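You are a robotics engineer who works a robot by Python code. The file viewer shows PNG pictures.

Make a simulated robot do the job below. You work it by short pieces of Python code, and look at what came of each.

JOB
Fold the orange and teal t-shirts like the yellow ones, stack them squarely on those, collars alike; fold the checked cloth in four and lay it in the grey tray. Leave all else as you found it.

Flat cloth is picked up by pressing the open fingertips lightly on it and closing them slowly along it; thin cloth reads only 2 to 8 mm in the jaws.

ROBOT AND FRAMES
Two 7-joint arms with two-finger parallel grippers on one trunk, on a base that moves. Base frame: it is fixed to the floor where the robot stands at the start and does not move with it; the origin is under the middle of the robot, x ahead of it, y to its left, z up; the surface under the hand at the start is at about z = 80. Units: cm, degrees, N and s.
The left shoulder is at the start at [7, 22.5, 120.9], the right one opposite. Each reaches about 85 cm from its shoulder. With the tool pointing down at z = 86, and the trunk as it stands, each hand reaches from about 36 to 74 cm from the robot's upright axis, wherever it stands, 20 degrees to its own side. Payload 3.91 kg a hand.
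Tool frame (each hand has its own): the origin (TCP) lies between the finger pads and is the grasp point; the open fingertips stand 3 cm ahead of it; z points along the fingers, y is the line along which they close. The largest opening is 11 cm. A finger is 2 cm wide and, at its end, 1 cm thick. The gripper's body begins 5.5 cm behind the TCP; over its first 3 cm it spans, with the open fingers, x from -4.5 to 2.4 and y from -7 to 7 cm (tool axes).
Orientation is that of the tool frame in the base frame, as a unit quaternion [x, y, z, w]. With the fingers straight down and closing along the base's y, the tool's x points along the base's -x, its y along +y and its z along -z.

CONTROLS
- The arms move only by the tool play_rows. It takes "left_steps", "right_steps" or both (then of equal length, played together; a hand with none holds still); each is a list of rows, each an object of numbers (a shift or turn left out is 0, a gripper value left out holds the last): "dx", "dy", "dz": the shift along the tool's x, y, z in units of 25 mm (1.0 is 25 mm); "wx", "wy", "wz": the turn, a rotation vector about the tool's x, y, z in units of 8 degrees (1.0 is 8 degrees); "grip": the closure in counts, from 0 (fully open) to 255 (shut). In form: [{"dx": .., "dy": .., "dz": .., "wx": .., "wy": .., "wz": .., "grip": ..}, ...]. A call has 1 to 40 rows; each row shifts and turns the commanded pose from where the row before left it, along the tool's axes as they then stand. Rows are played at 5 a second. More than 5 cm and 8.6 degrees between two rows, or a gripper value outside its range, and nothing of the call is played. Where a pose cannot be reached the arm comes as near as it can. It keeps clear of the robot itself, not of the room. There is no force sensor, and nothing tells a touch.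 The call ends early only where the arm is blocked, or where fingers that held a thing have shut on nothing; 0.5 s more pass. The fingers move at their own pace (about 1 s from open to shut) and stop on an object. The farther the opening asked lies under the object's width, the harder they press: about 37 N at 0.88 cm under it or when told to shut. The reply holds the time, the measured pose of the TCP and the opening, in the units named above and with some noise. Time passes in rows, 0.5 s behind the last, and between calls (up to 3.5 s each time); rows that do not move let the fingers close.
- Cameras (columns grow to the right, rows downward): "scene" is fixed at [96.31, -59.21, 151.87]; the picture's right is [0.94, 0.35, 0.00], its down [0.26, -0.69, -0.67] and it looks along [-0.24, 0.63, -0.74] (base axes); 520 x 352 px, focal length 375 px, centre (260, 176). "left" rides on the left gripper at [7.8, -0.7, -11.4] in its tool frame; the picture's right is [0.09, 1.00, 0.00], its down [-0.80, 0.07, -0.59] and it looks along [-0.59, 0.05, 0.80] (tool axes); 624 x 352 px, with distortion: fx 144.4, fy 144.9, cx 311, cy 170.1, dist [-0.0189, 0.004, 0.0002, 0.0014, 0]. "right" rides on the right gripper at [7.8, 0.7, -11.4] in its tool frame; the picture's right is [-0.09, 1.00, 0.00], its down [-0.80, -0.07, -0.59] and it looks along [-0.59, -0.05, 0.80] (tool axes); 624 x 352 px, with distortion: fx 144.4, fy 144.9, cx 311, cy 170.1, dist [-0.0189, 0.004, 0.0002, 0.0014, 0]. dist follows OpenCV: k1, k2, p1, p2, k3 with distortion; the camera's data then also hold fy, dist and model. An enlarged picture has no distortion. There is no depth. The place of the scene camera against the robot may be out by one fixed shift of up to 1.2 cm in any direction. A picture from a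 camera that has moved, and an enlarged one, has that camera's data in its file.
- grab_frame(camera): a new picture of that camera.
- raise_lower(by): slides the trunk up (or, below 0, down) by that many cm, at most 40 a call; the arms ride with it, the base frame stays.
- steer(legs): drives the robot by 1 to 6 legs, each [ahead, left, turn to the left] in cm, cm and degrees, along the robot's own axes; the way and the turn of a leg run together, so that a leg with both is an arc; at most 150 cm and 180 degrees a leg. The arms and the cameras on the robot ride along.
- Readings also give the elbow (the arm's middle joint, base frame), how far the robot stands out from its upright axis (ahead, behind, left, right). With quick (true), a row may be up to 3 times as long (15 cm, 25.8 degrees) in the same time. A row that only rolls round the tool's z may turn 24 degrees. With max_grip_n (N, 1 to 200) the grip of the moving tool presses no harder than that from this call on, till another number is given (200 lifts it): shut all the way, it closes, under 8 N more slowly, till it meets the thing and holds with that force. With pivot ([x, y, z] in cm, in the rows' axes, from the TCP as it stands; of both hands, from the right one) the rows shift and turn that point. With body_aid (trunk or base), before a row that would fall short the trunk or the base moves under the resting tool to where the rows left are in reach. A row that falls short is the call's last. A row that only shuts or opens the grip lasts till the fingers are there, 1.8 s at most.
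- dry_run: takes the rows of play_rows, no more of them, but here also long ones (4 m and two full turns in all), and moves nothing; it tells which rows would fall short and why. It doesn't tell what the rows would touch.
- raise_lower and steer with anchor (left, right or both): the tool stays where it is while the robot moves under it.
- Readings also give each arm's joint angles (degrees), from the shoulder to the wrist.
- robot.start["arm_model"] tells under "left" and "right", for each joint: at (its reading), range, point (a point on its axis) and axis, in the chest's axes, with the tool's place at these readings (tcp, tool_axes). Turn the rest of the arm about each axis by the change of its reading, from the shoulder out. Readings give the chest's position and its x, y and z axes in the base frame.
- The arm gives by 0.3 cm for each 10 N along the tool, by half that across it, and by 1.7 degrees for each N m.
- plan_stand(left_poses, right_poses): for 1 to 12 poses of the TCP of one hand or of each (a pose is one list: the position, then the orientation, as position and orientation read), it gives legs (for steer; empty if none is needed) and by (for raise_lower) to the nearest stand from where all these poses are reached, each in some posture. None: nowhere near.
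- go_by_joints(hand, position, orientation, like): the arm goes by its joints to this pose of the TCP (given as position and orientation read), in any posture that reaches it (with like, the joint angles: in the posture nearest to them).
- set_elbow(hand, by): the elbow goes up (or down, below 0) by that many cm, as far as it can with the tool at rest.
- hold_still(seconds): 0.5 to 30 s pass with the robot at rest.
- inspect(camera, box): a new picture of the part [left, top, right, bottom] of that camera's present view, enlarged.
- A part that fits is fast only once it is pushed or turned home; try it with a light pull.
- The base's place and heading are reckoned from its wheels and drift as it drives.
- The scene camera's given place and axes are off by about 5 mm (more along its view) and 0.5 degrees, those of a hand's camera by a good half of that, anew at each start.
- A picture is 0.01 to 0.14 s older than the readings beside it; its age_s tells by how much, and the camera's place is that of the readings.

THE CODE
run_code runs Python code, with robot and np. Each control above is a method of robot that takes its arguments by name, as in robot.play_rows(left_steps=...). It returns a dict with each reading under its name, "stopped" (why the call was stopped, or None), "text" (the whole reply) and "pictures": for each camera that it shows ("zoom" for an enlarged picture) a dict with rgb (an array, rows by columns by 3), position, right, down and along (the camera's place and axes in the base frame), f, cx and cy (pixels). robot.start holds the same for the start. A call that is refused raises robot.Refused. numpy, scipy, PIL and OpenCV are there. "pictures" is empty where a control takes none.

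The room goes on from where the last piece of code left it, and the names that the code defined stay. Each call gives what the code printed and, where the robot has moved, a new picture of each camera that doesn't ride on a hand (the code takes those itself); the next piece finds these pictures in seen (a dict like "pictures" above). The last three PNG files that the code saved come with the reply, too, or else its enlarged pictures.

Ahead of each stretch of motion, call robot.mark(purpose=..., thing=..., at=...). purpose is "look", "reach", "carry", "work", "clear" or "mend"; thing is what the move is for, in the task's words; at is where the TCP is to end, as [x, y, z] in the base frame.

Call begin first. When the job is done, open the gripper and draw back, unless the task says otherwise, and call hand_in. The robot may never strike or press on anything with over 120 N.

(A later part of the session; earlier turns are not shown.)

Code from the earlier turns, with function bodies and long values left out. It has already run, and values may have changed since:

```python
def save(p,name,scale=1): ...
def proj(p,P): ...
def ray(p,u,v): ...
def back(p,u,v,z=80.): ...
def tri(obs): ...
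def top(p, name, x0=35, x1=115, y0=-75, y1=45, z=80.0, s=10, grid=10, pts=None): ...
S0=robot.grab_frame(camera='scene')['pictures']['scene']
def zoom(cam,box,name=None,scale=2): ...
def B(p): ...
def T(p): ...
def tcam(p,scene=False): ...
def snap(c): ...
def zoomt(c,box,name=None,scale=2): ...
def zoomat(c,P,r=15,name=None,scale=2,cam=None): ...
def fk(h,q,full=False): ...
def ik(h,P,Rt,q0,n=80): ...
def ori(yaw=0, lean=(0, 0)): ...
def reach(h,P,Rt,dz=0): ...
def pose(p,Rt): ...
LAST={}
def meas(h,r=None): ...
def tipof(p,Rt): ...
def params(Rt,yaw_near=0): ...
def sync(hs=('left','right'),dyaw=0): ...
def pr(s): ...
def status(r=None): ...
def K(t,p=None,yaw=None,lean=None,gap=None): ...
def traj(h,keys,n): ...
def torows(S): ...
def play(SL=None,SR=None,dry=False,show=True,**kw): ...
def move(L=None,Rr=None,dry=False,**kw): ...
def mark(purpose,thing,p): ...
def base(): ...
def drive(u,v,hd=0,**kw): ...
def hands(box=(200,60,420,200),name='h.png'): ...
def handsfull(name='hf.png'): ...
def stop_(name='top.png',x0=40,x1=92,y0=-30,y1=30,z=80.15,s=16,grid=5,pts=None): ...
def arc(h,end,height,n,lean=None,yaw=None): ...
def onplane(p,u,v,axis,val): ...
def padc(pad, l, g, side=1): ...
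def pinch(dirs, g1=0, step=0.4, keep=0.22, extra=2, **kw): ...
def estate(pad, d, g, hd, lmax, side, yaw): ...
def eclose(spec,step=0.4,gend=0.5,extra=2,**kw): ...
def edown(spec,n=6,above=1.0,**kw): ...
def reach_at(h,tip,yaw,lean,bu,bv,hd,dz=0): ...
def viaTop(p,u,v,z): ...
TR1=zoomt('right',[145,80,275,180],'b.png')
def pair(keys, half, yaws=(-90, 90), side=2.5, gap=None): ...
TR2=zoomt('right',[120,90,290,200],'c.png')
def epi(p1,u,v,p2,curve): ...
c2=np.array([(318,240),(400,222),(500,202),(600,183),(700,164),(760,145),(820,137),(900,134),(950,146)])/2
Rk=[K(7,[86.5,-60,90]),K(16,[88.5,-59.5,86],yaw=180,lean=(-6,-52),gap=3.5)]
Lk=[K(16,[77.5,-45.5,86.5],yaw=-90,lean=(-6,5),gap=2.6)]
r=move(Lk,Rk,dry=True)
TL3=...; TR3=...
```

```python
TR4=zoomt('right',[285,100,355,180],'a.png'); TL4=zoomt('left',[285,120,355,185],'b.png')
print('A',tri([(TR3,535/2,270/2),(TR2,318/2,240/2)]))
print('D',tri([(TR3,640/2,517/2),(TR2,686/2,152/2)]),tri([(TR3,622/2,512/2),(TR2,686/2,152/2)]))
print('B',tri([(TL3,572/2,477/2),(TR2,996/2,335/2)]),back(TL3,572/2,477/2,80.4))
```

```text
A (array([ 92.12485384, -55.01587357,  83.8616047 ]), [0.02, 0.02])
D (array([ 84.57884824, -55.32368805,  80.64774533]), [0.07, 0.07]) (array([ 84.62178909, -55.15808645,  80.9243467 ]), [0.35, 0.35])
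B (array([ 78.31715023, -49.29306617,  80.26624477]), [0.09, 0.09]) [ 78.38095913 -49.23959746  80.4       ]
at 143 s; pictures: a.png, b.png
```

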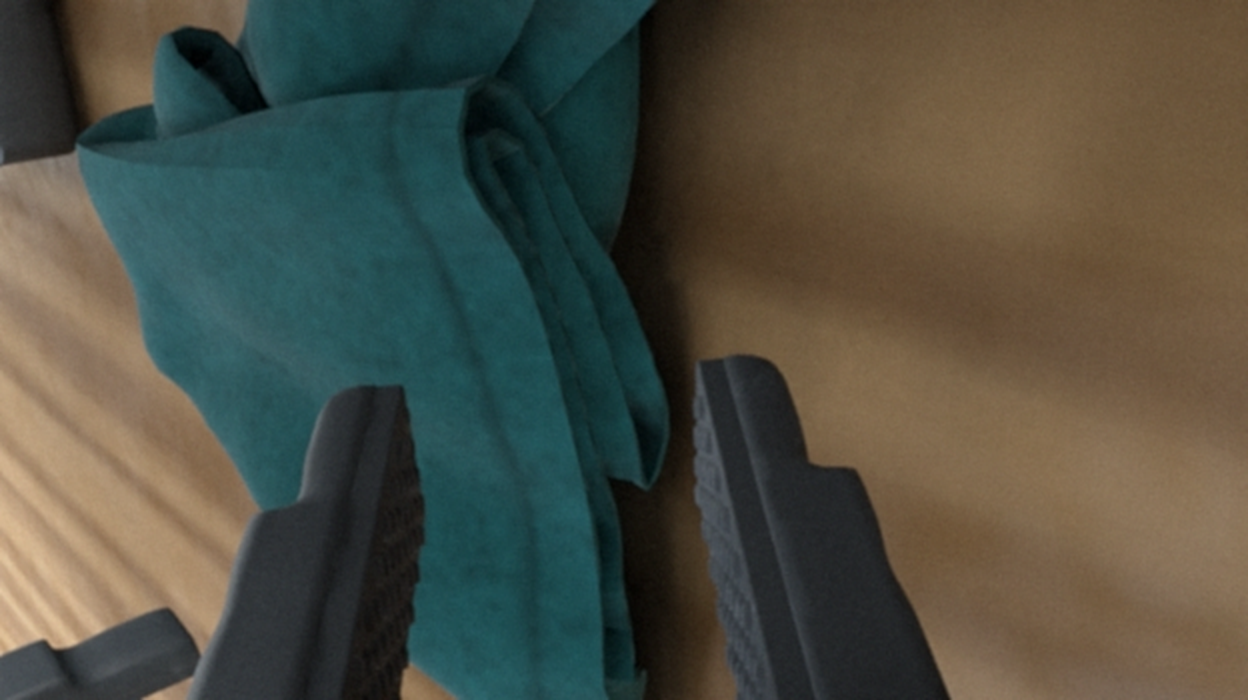

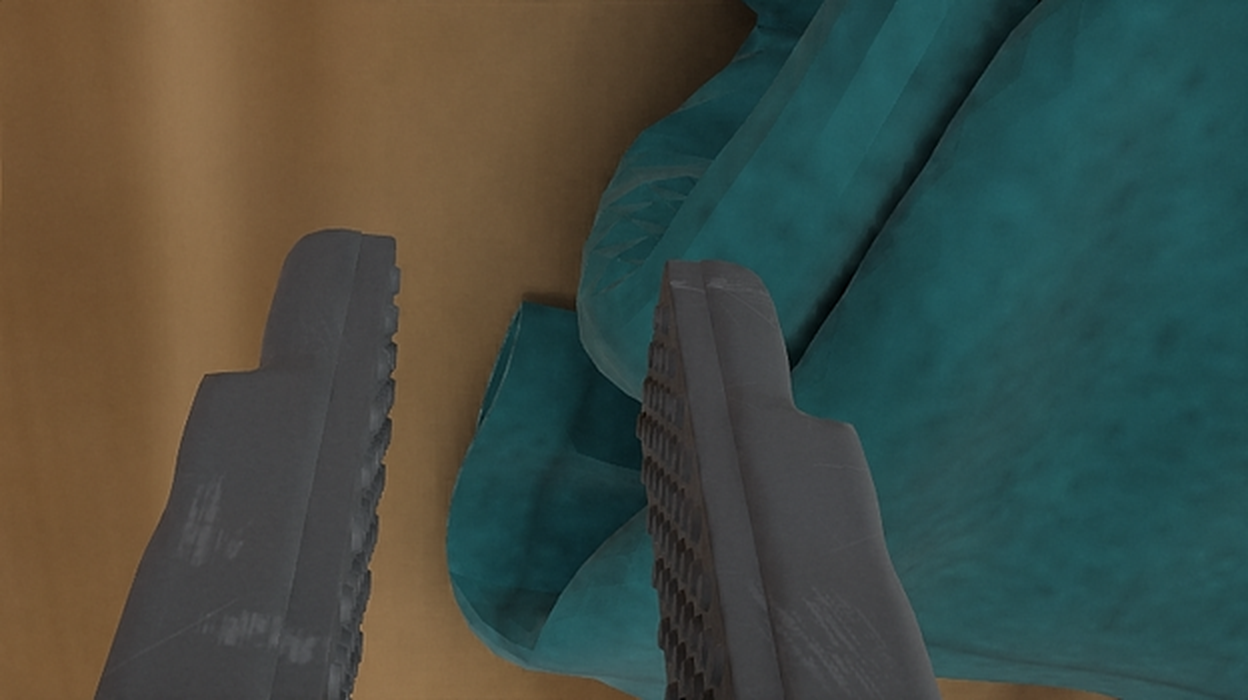

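```python
sync(('left',))
Lk=[K(7,[78.7,-50.5,83.3],yaw=-94,lean=(-6,3),gap=2.3)]
r=move(Lk,None,dry=True)
if 'every row' in r['text']:
    mark('reach','teal t-shirt',[78.4,-50.3,86.3])
    move(Lk,None)
    TL4=zoomt('left',[270,110,360,185],'a.png'); TR4=zoomt('right',[270,120,360,200],'b.png')
    top(TL4,'c.png',x0=74,x1=86,y0=-57,y1=-45,s=50,grid=1,z=80.3)
```

```text
left rows 7 max step 1.3 max turn 0.67
every row is in reach
t 145.0 stopped None base [42.86, -11.11, -13.1] chest z 120.9
  left tip [ 78.71 -50.48  83.32] ang [-94.1  -5.7   3.1] gap 2.22 | cmd [ 78.7 -50.5  83.3 -94.   -6.    3.    2.3] q [98.1, -15.8, -118.8, 67.8, -62.5, 11.9, 106.2]
  right tip [ 88.5  -59.49  86.06] ang [180.1  -6.  -52. ] gap 3.55 | cmd [ 88.5 -59.5  86.  180.   -6.  -52.    3.5] q [86.1, 24.4, -131.9, 38.2, -21.1, 80.2, -57.3]
at 145 s; pictures: scene, a.png, b.png, c.png
```

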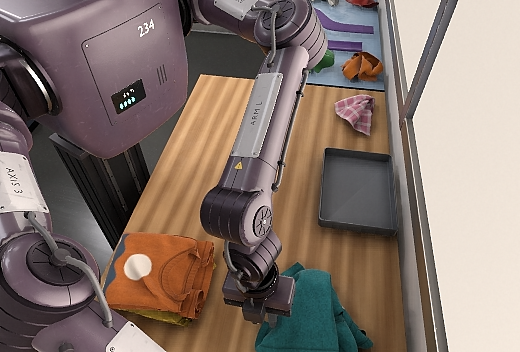

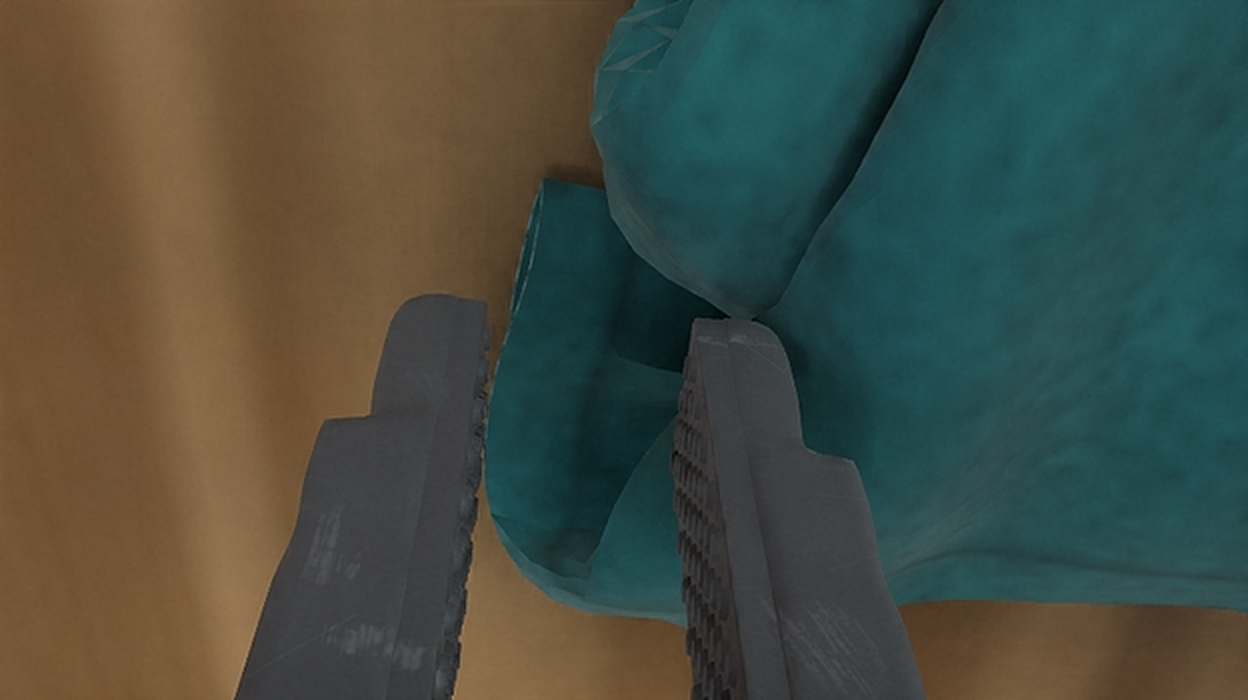

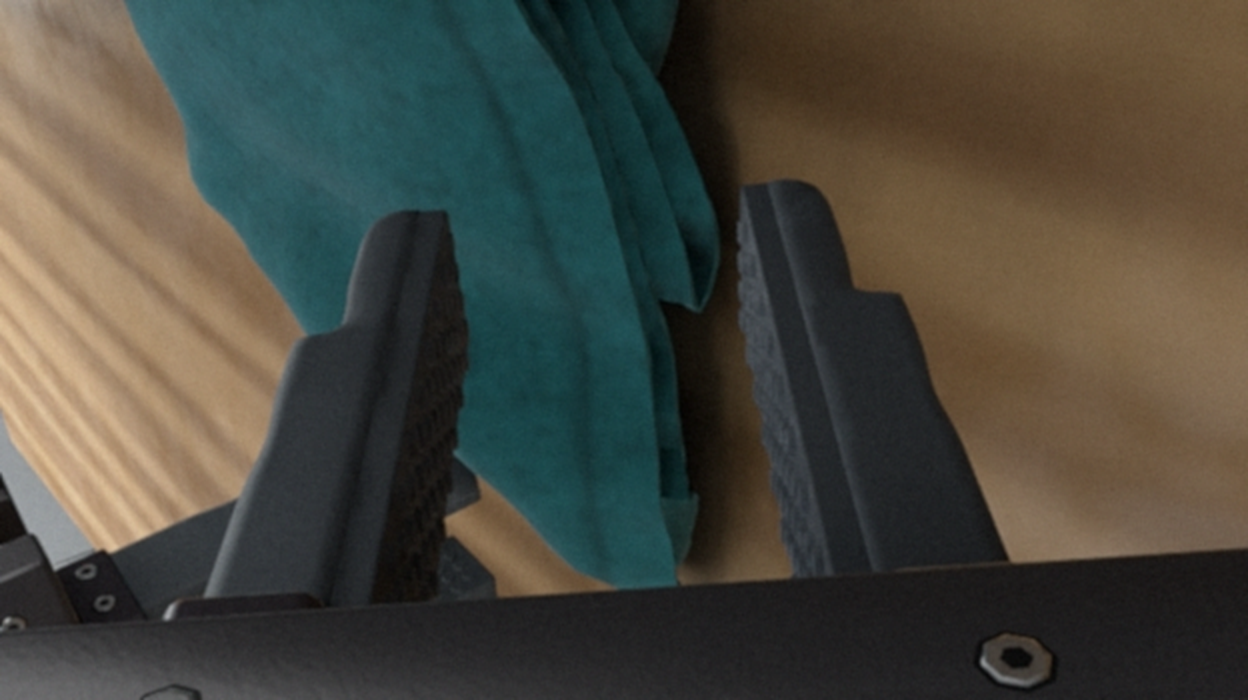

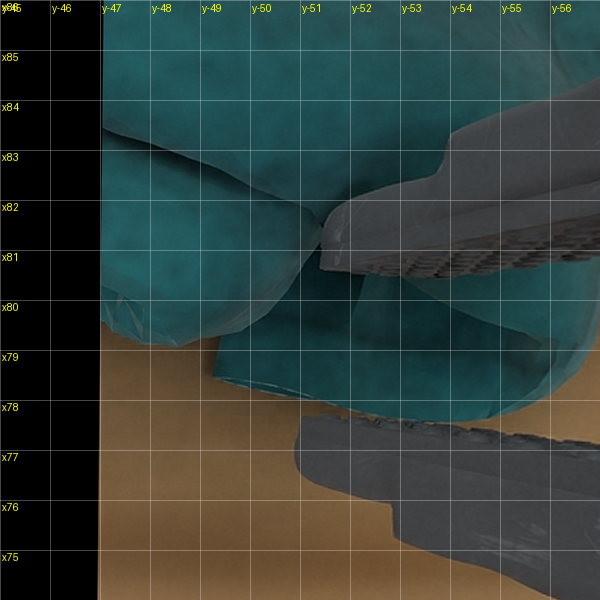

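```python
spec={'left':dict(pad=[79.95,-51.05,80.02],d=(0.98,-0.2),g=2.3,hd=0.15,lmax=5,side=(0,1),yaw=-101,gend=0.4)}
mark('reach','teal t-shirt',[78.6,-50.8,83])
edown(spec,show=False)
mark('work','teal t-shirt',[79.5,-51,83])
eclose(spec)
zoomt('left',[270,110,360,185],'a.png')
if 0.12<LAST['r']['left_finger_gap']<0.7:
    mark('work','teal t-shirt',[80,-50,95])
    move([K(3,[77.8,-51,83]),K(10,[79,-49.5,92],lean=(-6,8),yaw=-90)],None)
    TL5=zoomt('left',[200,40,420,190],'b.png'); TR5=zoomt('right',[220,60,420,190],'c.png')
```

```text
t 148.1 stopped None base [42.85, -11.11, -13.1] chest z 120.89
  left tip [ 79.71 -51.02  80.32] ang [-101.1   -4.8    1.6] gap 0.35 | cmd [  79.75  -51.01   80.   -101.     -4.9     2.      0.  ] q [90.9, -18.4, -118.5, 56.9, -65.0, 10.7, 91.6]
  right tip [ 88.46 -59.46  86.09] ang [179.9  -6.1 -52. ] gap 3.55 | cmd [ 88.5 -59.5  86.  180.   -6.  -52.    3.5] q [86.0, 24.2, -131.9, 37.9, -21.0, 80.4, -57.2]
t 150.6 stopped None base [42.86, -11.11, -13.1] chest z 120.94
  left tip [ 79.03 -49.51  92.1 ] ang [-90.1  -5.7   8. ] gap 0.27 | cmd [ 79.  -49.5  92.  -90.   -6.    8.    0. ] q [104.6, -5.0, -106.9, 80.3, -68.7, 9.0, 110.9]
  right tip [ 88.51 -59.5   86.1 ] ang [179.9  -6.1 -52. ] gap 3.55 | cmd [ 88.5 -59.5  86.  180.   -6.  -52.    3.5] q [86.0, 24.4, -131.9, 38.1, -21.1, 80.3, -57.3]
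at 151 s; pictures: scene, a.png, b.png, c.png
```

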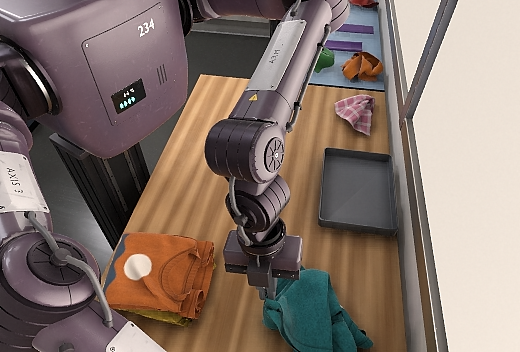

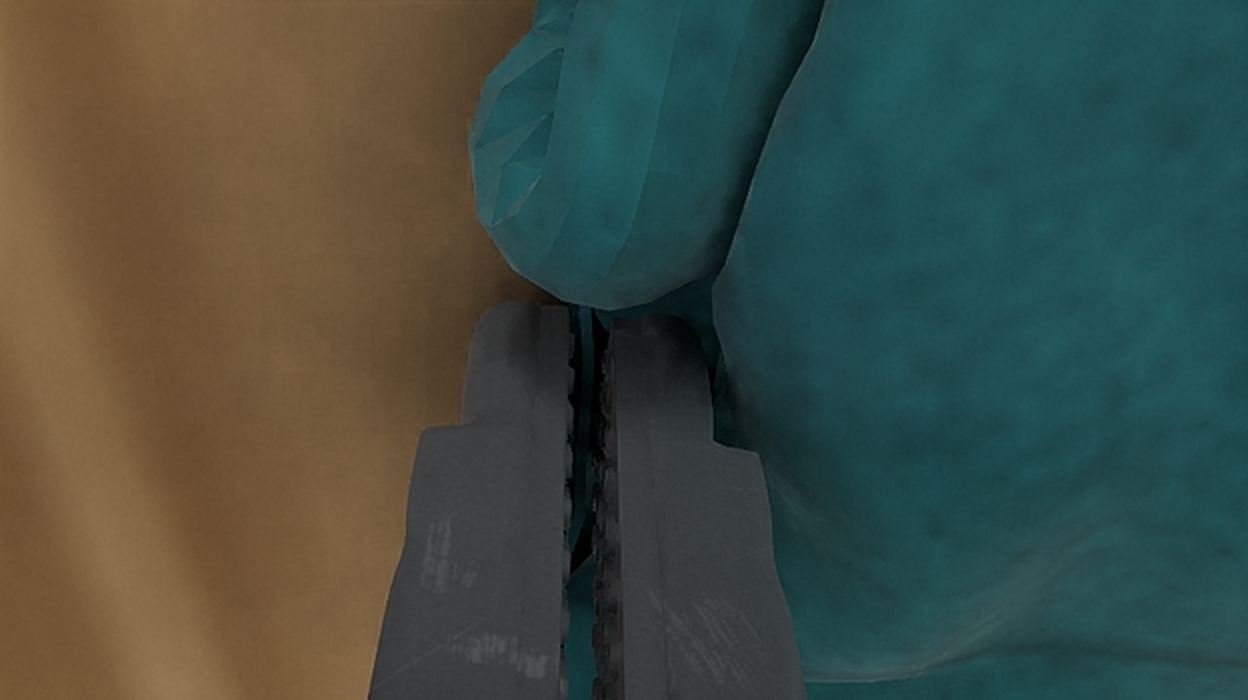

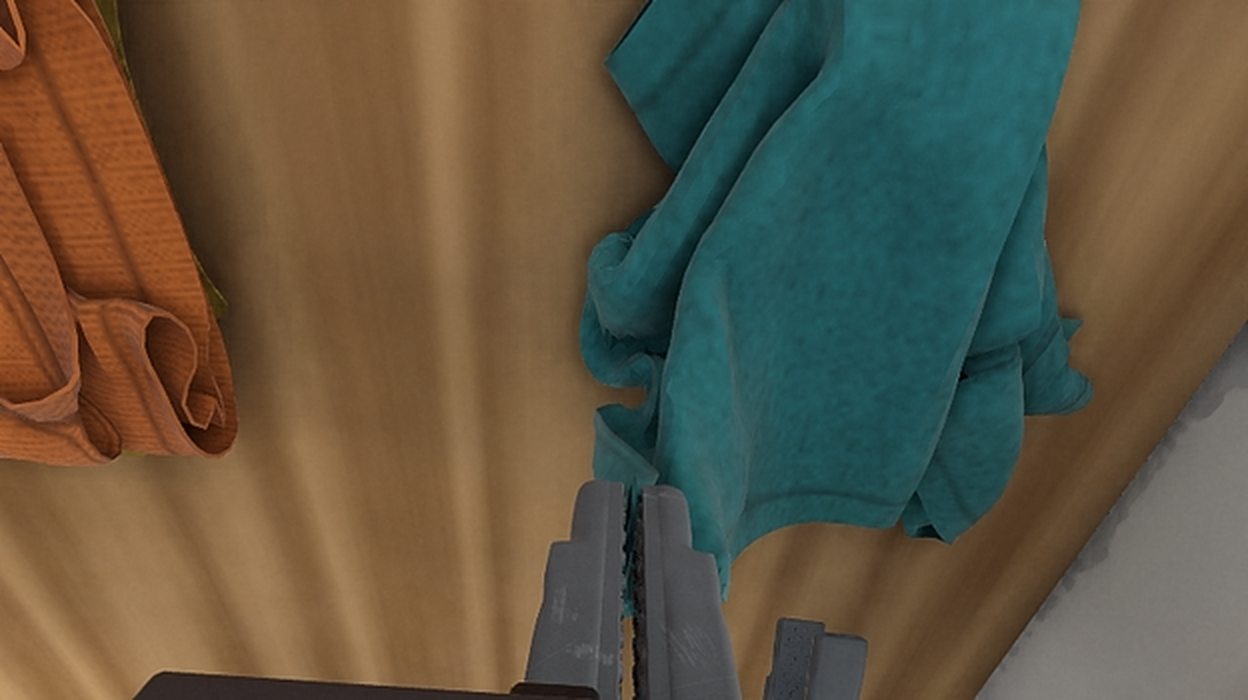

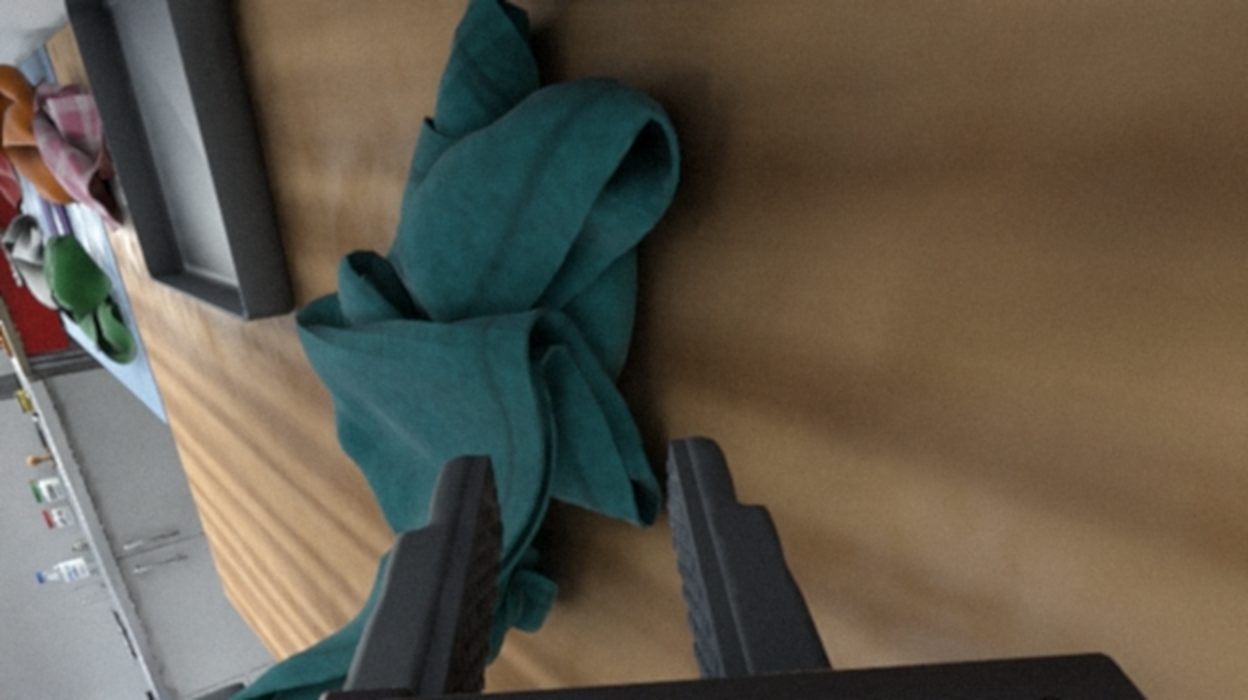

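```python
sync(('right',))
Lk=[K(8,[81.5,-45.5,93.5],lean=(-6,10))]
Rk=[K(8,[85.8,-57,83.2],lean=(0,-33),gap=3)]
r=move(Lk,Rk,dry=True)
if 'every row' in r['text']:
    mark('reach','teal t-shirt',[85.8,-58.6,85.7])
    move(Lk,Rk)
    TL6=zoomt('left',[290,100,400,190],'a.png'); TR6=zoomt('right',[260,90,370,190],'b.png')
```

```text
left rows 8 max step 0.92 max turn 0.25
right rows 8 max step 0.85 max turn 2.49
every row is in reach
t 153.5 stopped None base [42.86, -11.11, -13.1] chest z 120.8
  left tip [ 81.54 -45.45  93.56] ang [-90.1  -6.    9.6] gap 0.27 | cmd [ 81.5 -45.5  93.5 -90.   -6.   10.    0. ] q [106.1, 5.6, -105.7, 90.0, -68.5, 7.0, 109.7]
  right tip [ 85.79 -56.91  83.17] ang [180.1   0.  -33. ] gap 2.92 | cmd [ 85.8  -57.    83.2  179.93   0.   -33.     3.  ] q [96.8, 24.7, -136.0, 59.7, -37.0, 56.4, -61.7]
at 155 s; pictures: scene, a.png, b.png
```

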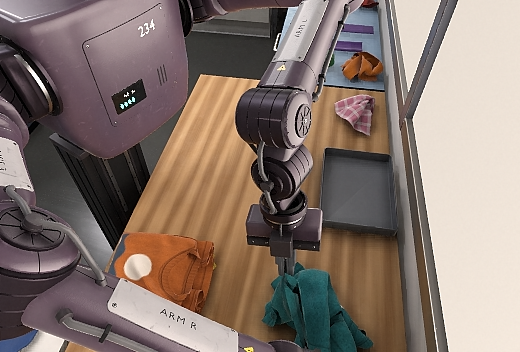

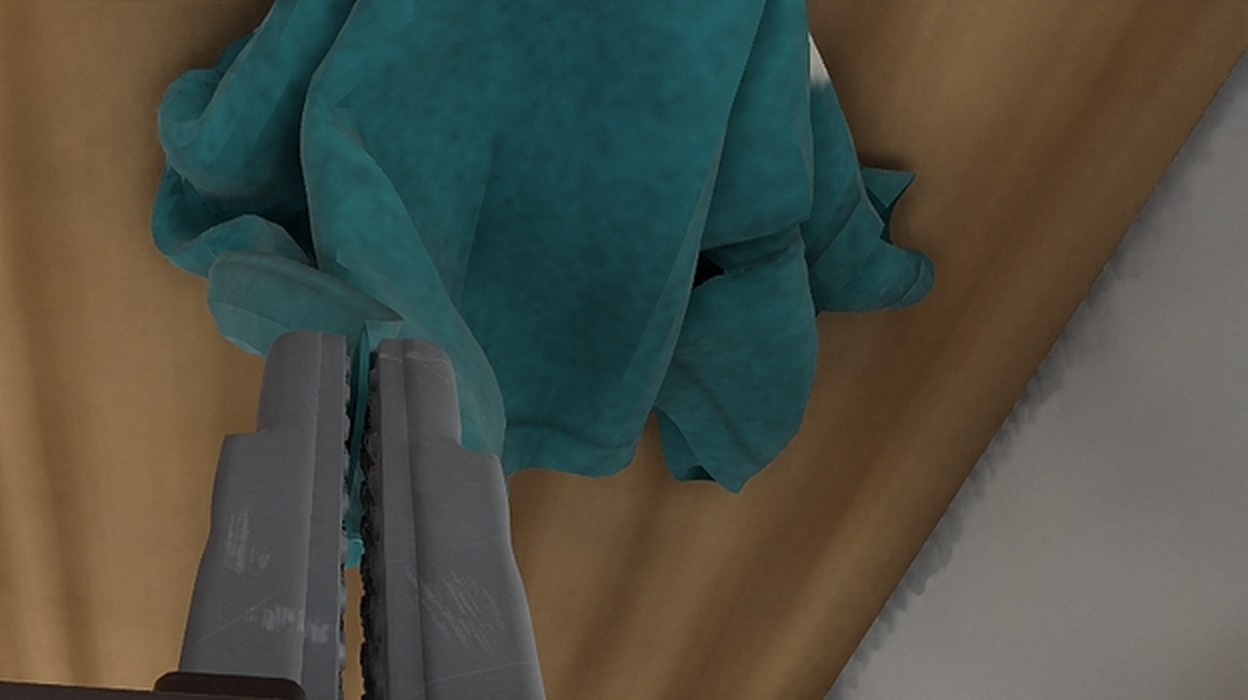

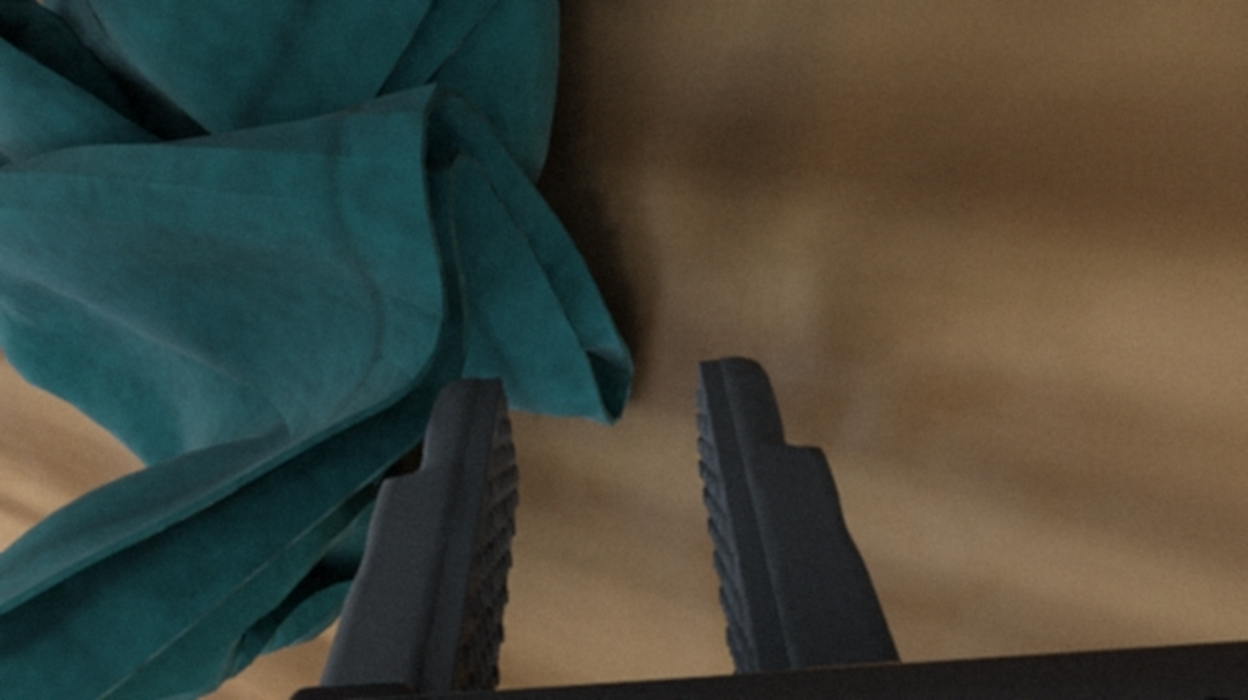

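```python
print(tri([(TR6,613/2,422/2),(TR5,648/2,525/2)]), back(TR6,613/2,422/2,80.3))
print('lower edge',back(TR6,633/2,372/2,80.15),tri([(TR6,633/2,372/2),(TR5,661/2,492/2)]))
print('upper edge',tri([(TR6,586/2,350/2),(TR5,630/2,478/2)]))
print('seam',back(TR6,510/2,410/2,80.3))
print('A',tri([(TR6,435/2,85/2),(TR5,540/2,310/2)]))
top(TR6,'c.png',x0=80,x1=92,y0=-60,y1=-48,s=50,grid=1,z=80.3);
```

```text
(array([ 83.96551665, -55.02063565,  80.13030889]), [0.11, 0.11]) [ 83.94438364 -55.11693235  80.3       ]
lower edge [ 85.05478108 -55.57764147  80.15      ] (array([ 85.23902375, -55.59573118,  80.13883697]), [0.17, 0.17])
upper edge (array([ 85.85861592, -55.1020042 ,  80.93000706]), [0.09, 0.09])
seam [ 83.64062172 -52.48120978  80.3       ]
A (array([ 91.04674186, -55.0622284 ,  83.77175789]), [0.16, 0.16])
at 155 s; pictures: c.png
```

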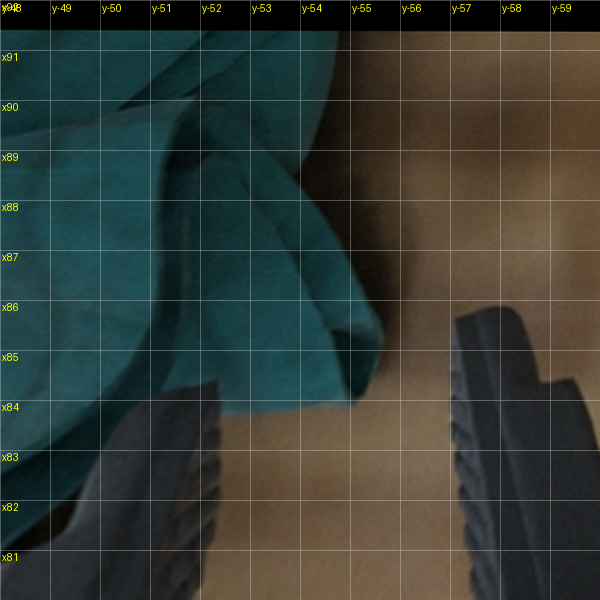

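```python
spec={'right':dict(pad=[85.6,-53.0,80.25],d=(0,1),g=3.0,hd=0.4,lmax=9,side=(0,0),yaw=180,gend=0.4)}
e=estate(**{k:v for k,v in spec['right'].items() if k!='gend'})
Rk=[K(3,[85.6,-56,82.2],lean=(0,-22)),K(7,e[:3]+[0,0,1.1],lean=e[4:6],gap=3),K(9,e[:3])]
r=move(None,Rk,dry=True)
if 'every row' in r['text']:
    mark('reach','teal t-shirt',[85.6,-55,83])
    move(None,Rk)
    zoomt('right',[260,100,360,185],'a.png')
    mark('work','teal t-shirt',[85.6,-53.7,83])
    eclose(spec)
    zoomt('right',[260,100,360,185],'b.png')
```

```text
right rows 9 max step 0.7 max turn 3.67
every row is in reach
t 162.1 stopped None base [42.85, -11.11, -13.1] chest z 120.81
  left tip [ 81.49 -45.37  93.52] ang [-90.1  -6.    9.6] gap 0.27 | cmd [ 81.5 -45.5  93.5 -90.   -6.   10.    0. ] q [106.0, 5.5, -105.7, 89.8, -68.4, 7.0, 109.6]
  right tip [ 85.58 -54.39  80.34] ang [180.   -0.   -7.5] gap 2.92 | cmd [ 85.6  -54.49  80.05 179.93   0.    -7.66   3.  ] q [96.8, 20.2, -126.5, 71.5, -55.0, 22.7, -58.9]
t 164.1 stopped None base [42.86, -11.11, -13.1] chest z 120.8
  left tip [ 81.53 -45.42  93.57] ang [-90.1  -6.    9.6] gap 0.27 | cmd [ 81.5 -45.5  93.5 -90.   -6.   10.    0. ] q [106.1, 5.5, -105.7, 89.9, -68.5, 7.0, 109.6]
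  right tip [ 85.58 -53.06  80.28] ang [180.1  -0.   -8.8] gap 0.27 | cmd [ 85.6  -53.2   80.22 180.     0.    -9.     0.  ] q [96.4, 20.3, -125.4, 72.6, -54.7, 22.5, -58.0]
at 164 s; pictures: scene, a.png, b.png
```

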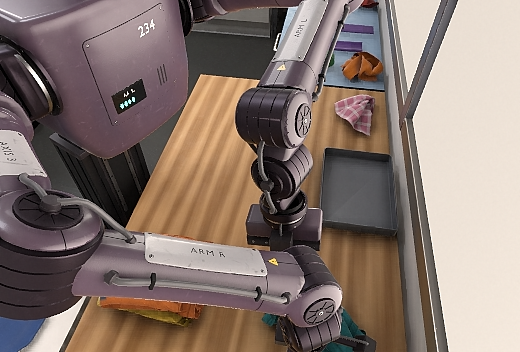

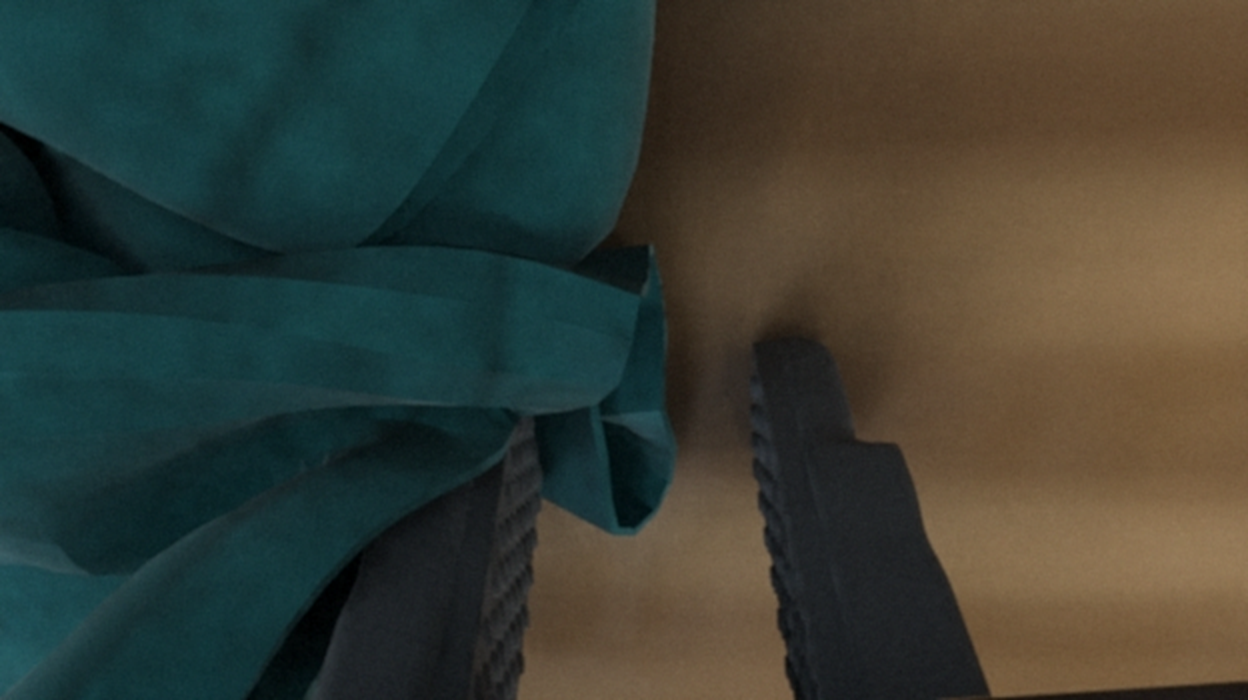

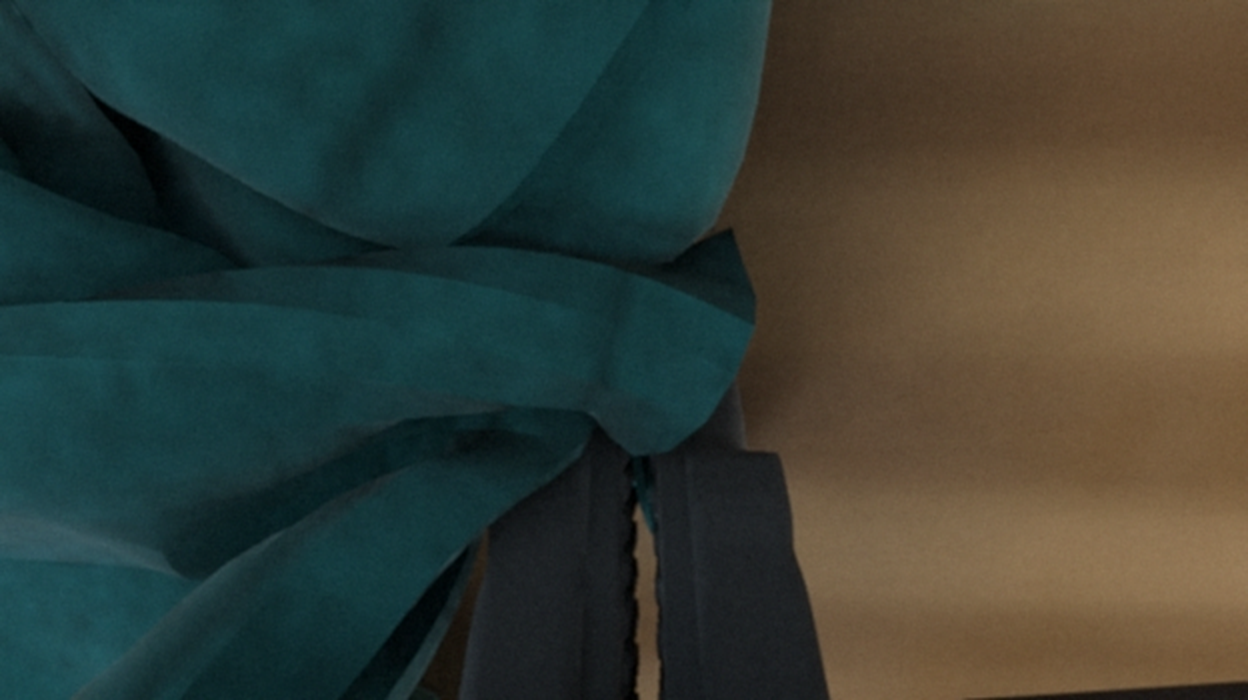

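```python
Lk=[K(6,[84,-42,99]),K(16,[88,-37,113],yaw=-112,lean=(-6,3))]
Rk=[K(3,[85,-55.5,84]),K(8,[83,-58,96]),K(16,[79.5,-58,113],yaw=240,lean=(-6,-3))]
r=move(Lk,Rk,dry=True)
if 'every row' in r['text']:
    mark('work','teal t-shirt',[79.5,-58,134])
    move(Lk,Rk)
    zoomt('scene',[200,120,480,352],'a.png')
    if min(LAST['r']['left_finger_gap'],LAST['r']['right_finger_gap'])>0.1:
        LAST['r']=robot.raise_lower(by=17); sync(); status()
        handsfull('b.png'); s=snap('scene'); save(s,'c.png',2)
```

```text
left rows 16 max step 2.05 max turn 1.46
right rows 16 max step 2.89 max turn 3.82
every row is in reach
t 167.7 stopped None base [42.86, -11.11, -13.1] chest z 120.85
  left tip [ 88.1  -37.06 113.08] ang [-112.1   -5.9    2.9] gap 0.27 | cmd [  88.  -37.  113. -112.   -6.    3.    0.] q [140.4, 9.2, -120.6, 86.5, -70.8, 44.1, 75.2]
  right tip [ 79.45 -57.93 112.97] ang [240.1  -5.8  -3. ] gap 0.27 | cmd [ 79.5 -58.  113.  240.   -6.   -3.    0. ] q [143.4, 31.8, -128.8, 92.4, -75.2, 42.7, -120.8]
t 171.7 stopped None base [42.86, -11.11, -13.1] chest z 137.79
  left tip [ 88.2  -37.1  129.98] ang [-112.1   -5.9    2.9] gap 0.27 | cmd [  88.2   -37.1   129.98 -112.09   -5.89    2.94    0.  ] q [140.4, 9.3, -120.5, 86.6, -70.8, 44.0, 75.3]
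  right tip [ 79.54 -57.97 129.8 ] ang [240.   -5.8  -3. ] gap 0.27 | cmd [ 79.54 -57.97 129.8  239.97  -5.81  -3.01   0.  ] q [143.5, 31.8, -129.0, 92.7, -74.9, 42.7, -120.5]
at 174 s; pictures: scene, a.png, b.png, c.png
```

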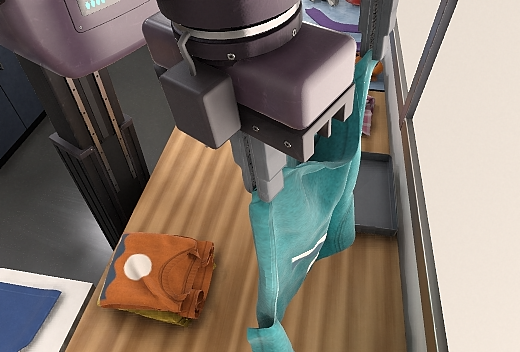

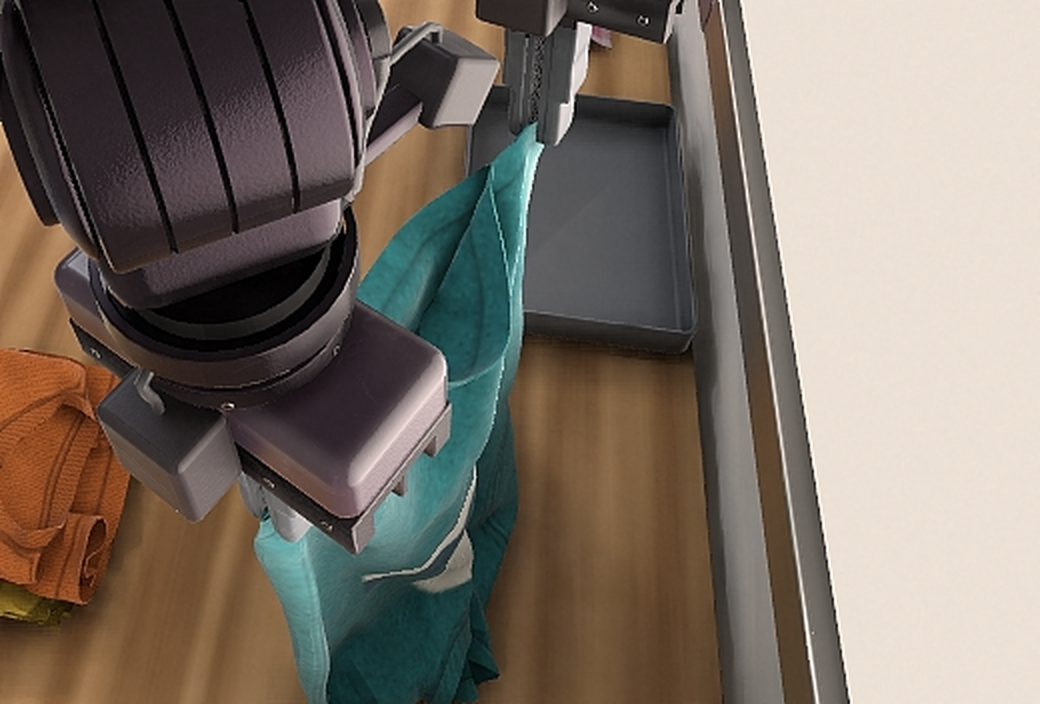

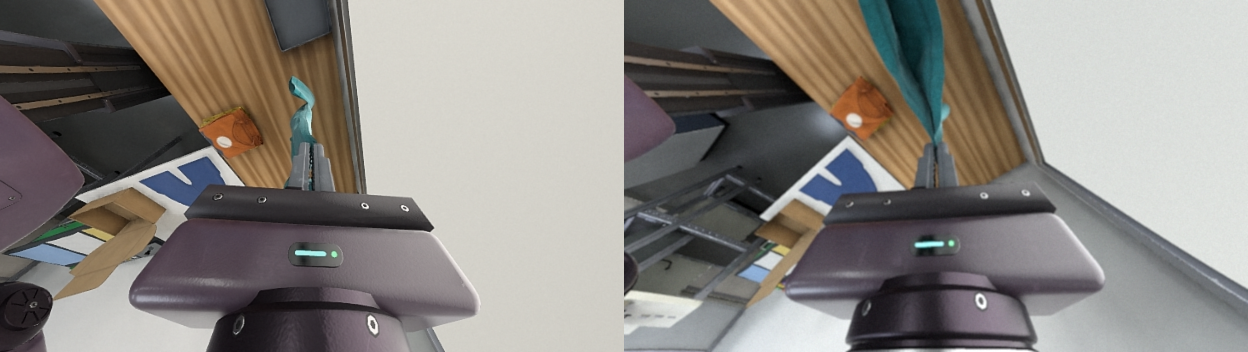

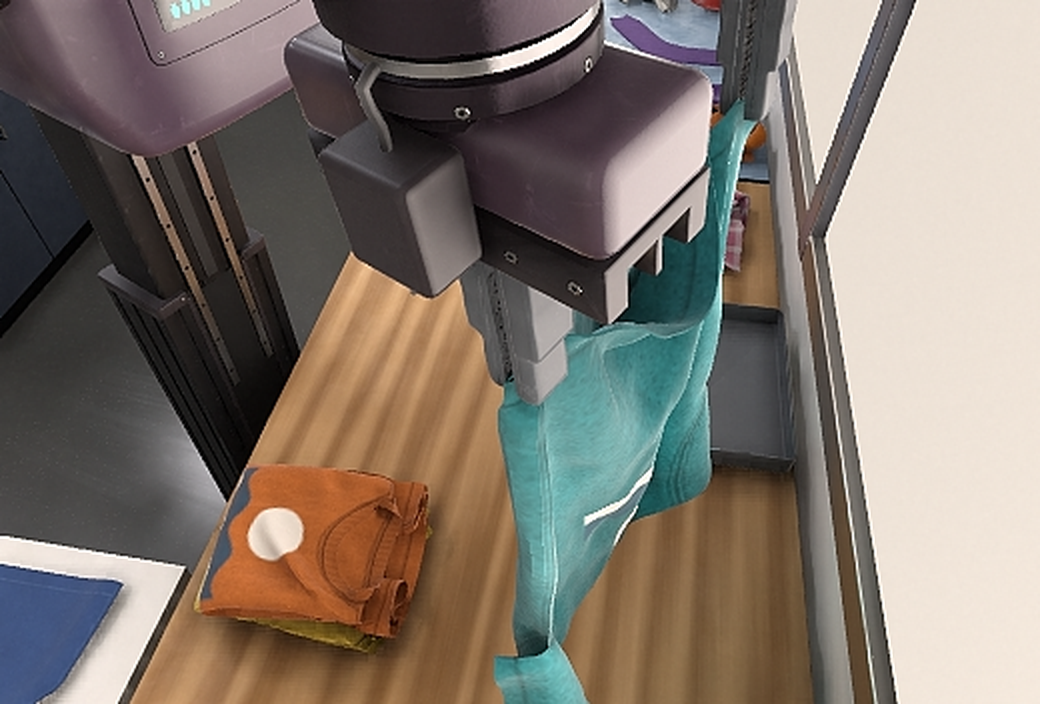

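```python
hd=base()[1]; bp=base()[0]; f=np.array([np.cos(np.radians(hd)),np.sin(np.radians(hd))]); m=bp+50*f
SL,SR=pair([(9,m[0],m[1],132,hd,-8)],12.7,yaws=(-90,270),side=0)
r=play(SL,SR,dry=True)
if 'every row' in r['text']:
    mark('carry','teal t-shirt',[60,-15,135])
    play(SL,SR,show=False)
    drive(10,-2,0)
    handsfull('b.png'); s=snap('scene'); save(s,'c.png',2)
```

```text
left rows 9 max step 1.57 max turn 0.46
right rows 9 max step 1.19 max turn 1.01
every row is in reach
t 179.7 stopped None base [10.29, -0.41, 11.8] chest z 137.82
  left tip [ 59.84  10.74 132.14] ang [-89.4  -8.2   0. ] gap 0.27 | cmd [ 59.84  10.74 132.14 -89.4   -8.22   0.03   0.  ] q [147.7, 22.9, -125.0, 97.2, -72.7, 42.7, 66.6]
  right tip [ 60.08 -14.65 132.22] ang [270.4  -8.3  -0.2] gap 0.27 | cmd [ 60.08 -14.65 132.22 270.44  -8.33  -0.19   0.  ] q [148.4, 23.3, -125.7, 97.7, -72.3, 42.8, -113.1]
(array([10.01439246, -2.40086309]), 0.6000000000000014)
at 182 s; pictures: scene, b.png, c.png
```

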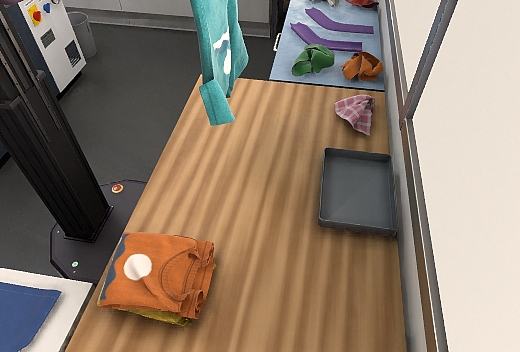

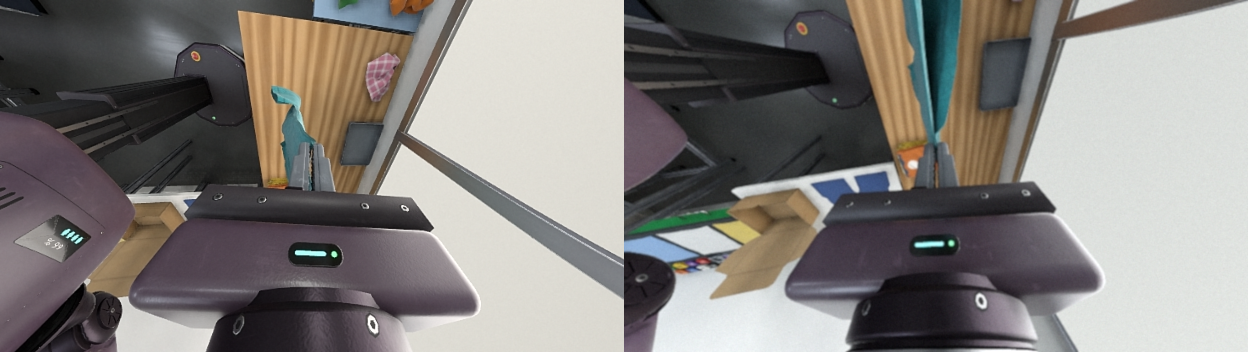

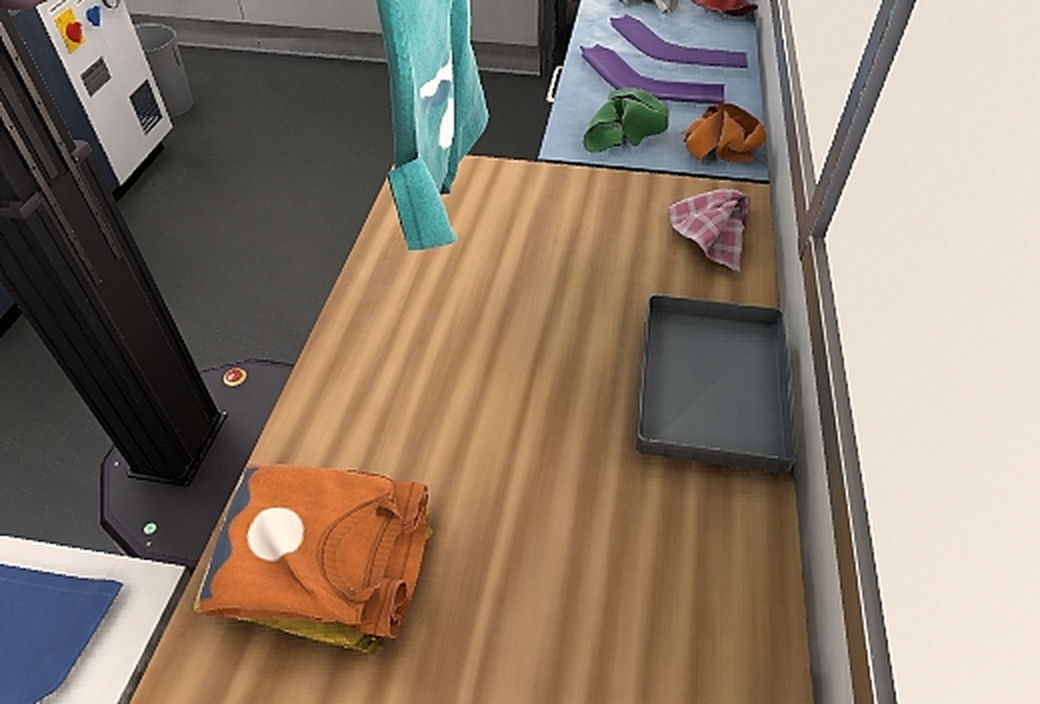

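```python
zs=zoomt('scene',[150,0,300,135],'a.png'); zl=zoomt('left',[250,70,340,190],'b.png'); zr=zoomt('right',[230,0,390,160],'c.png')
```

```text
at 185 s; pictures: a.png, b.png, c.png
```

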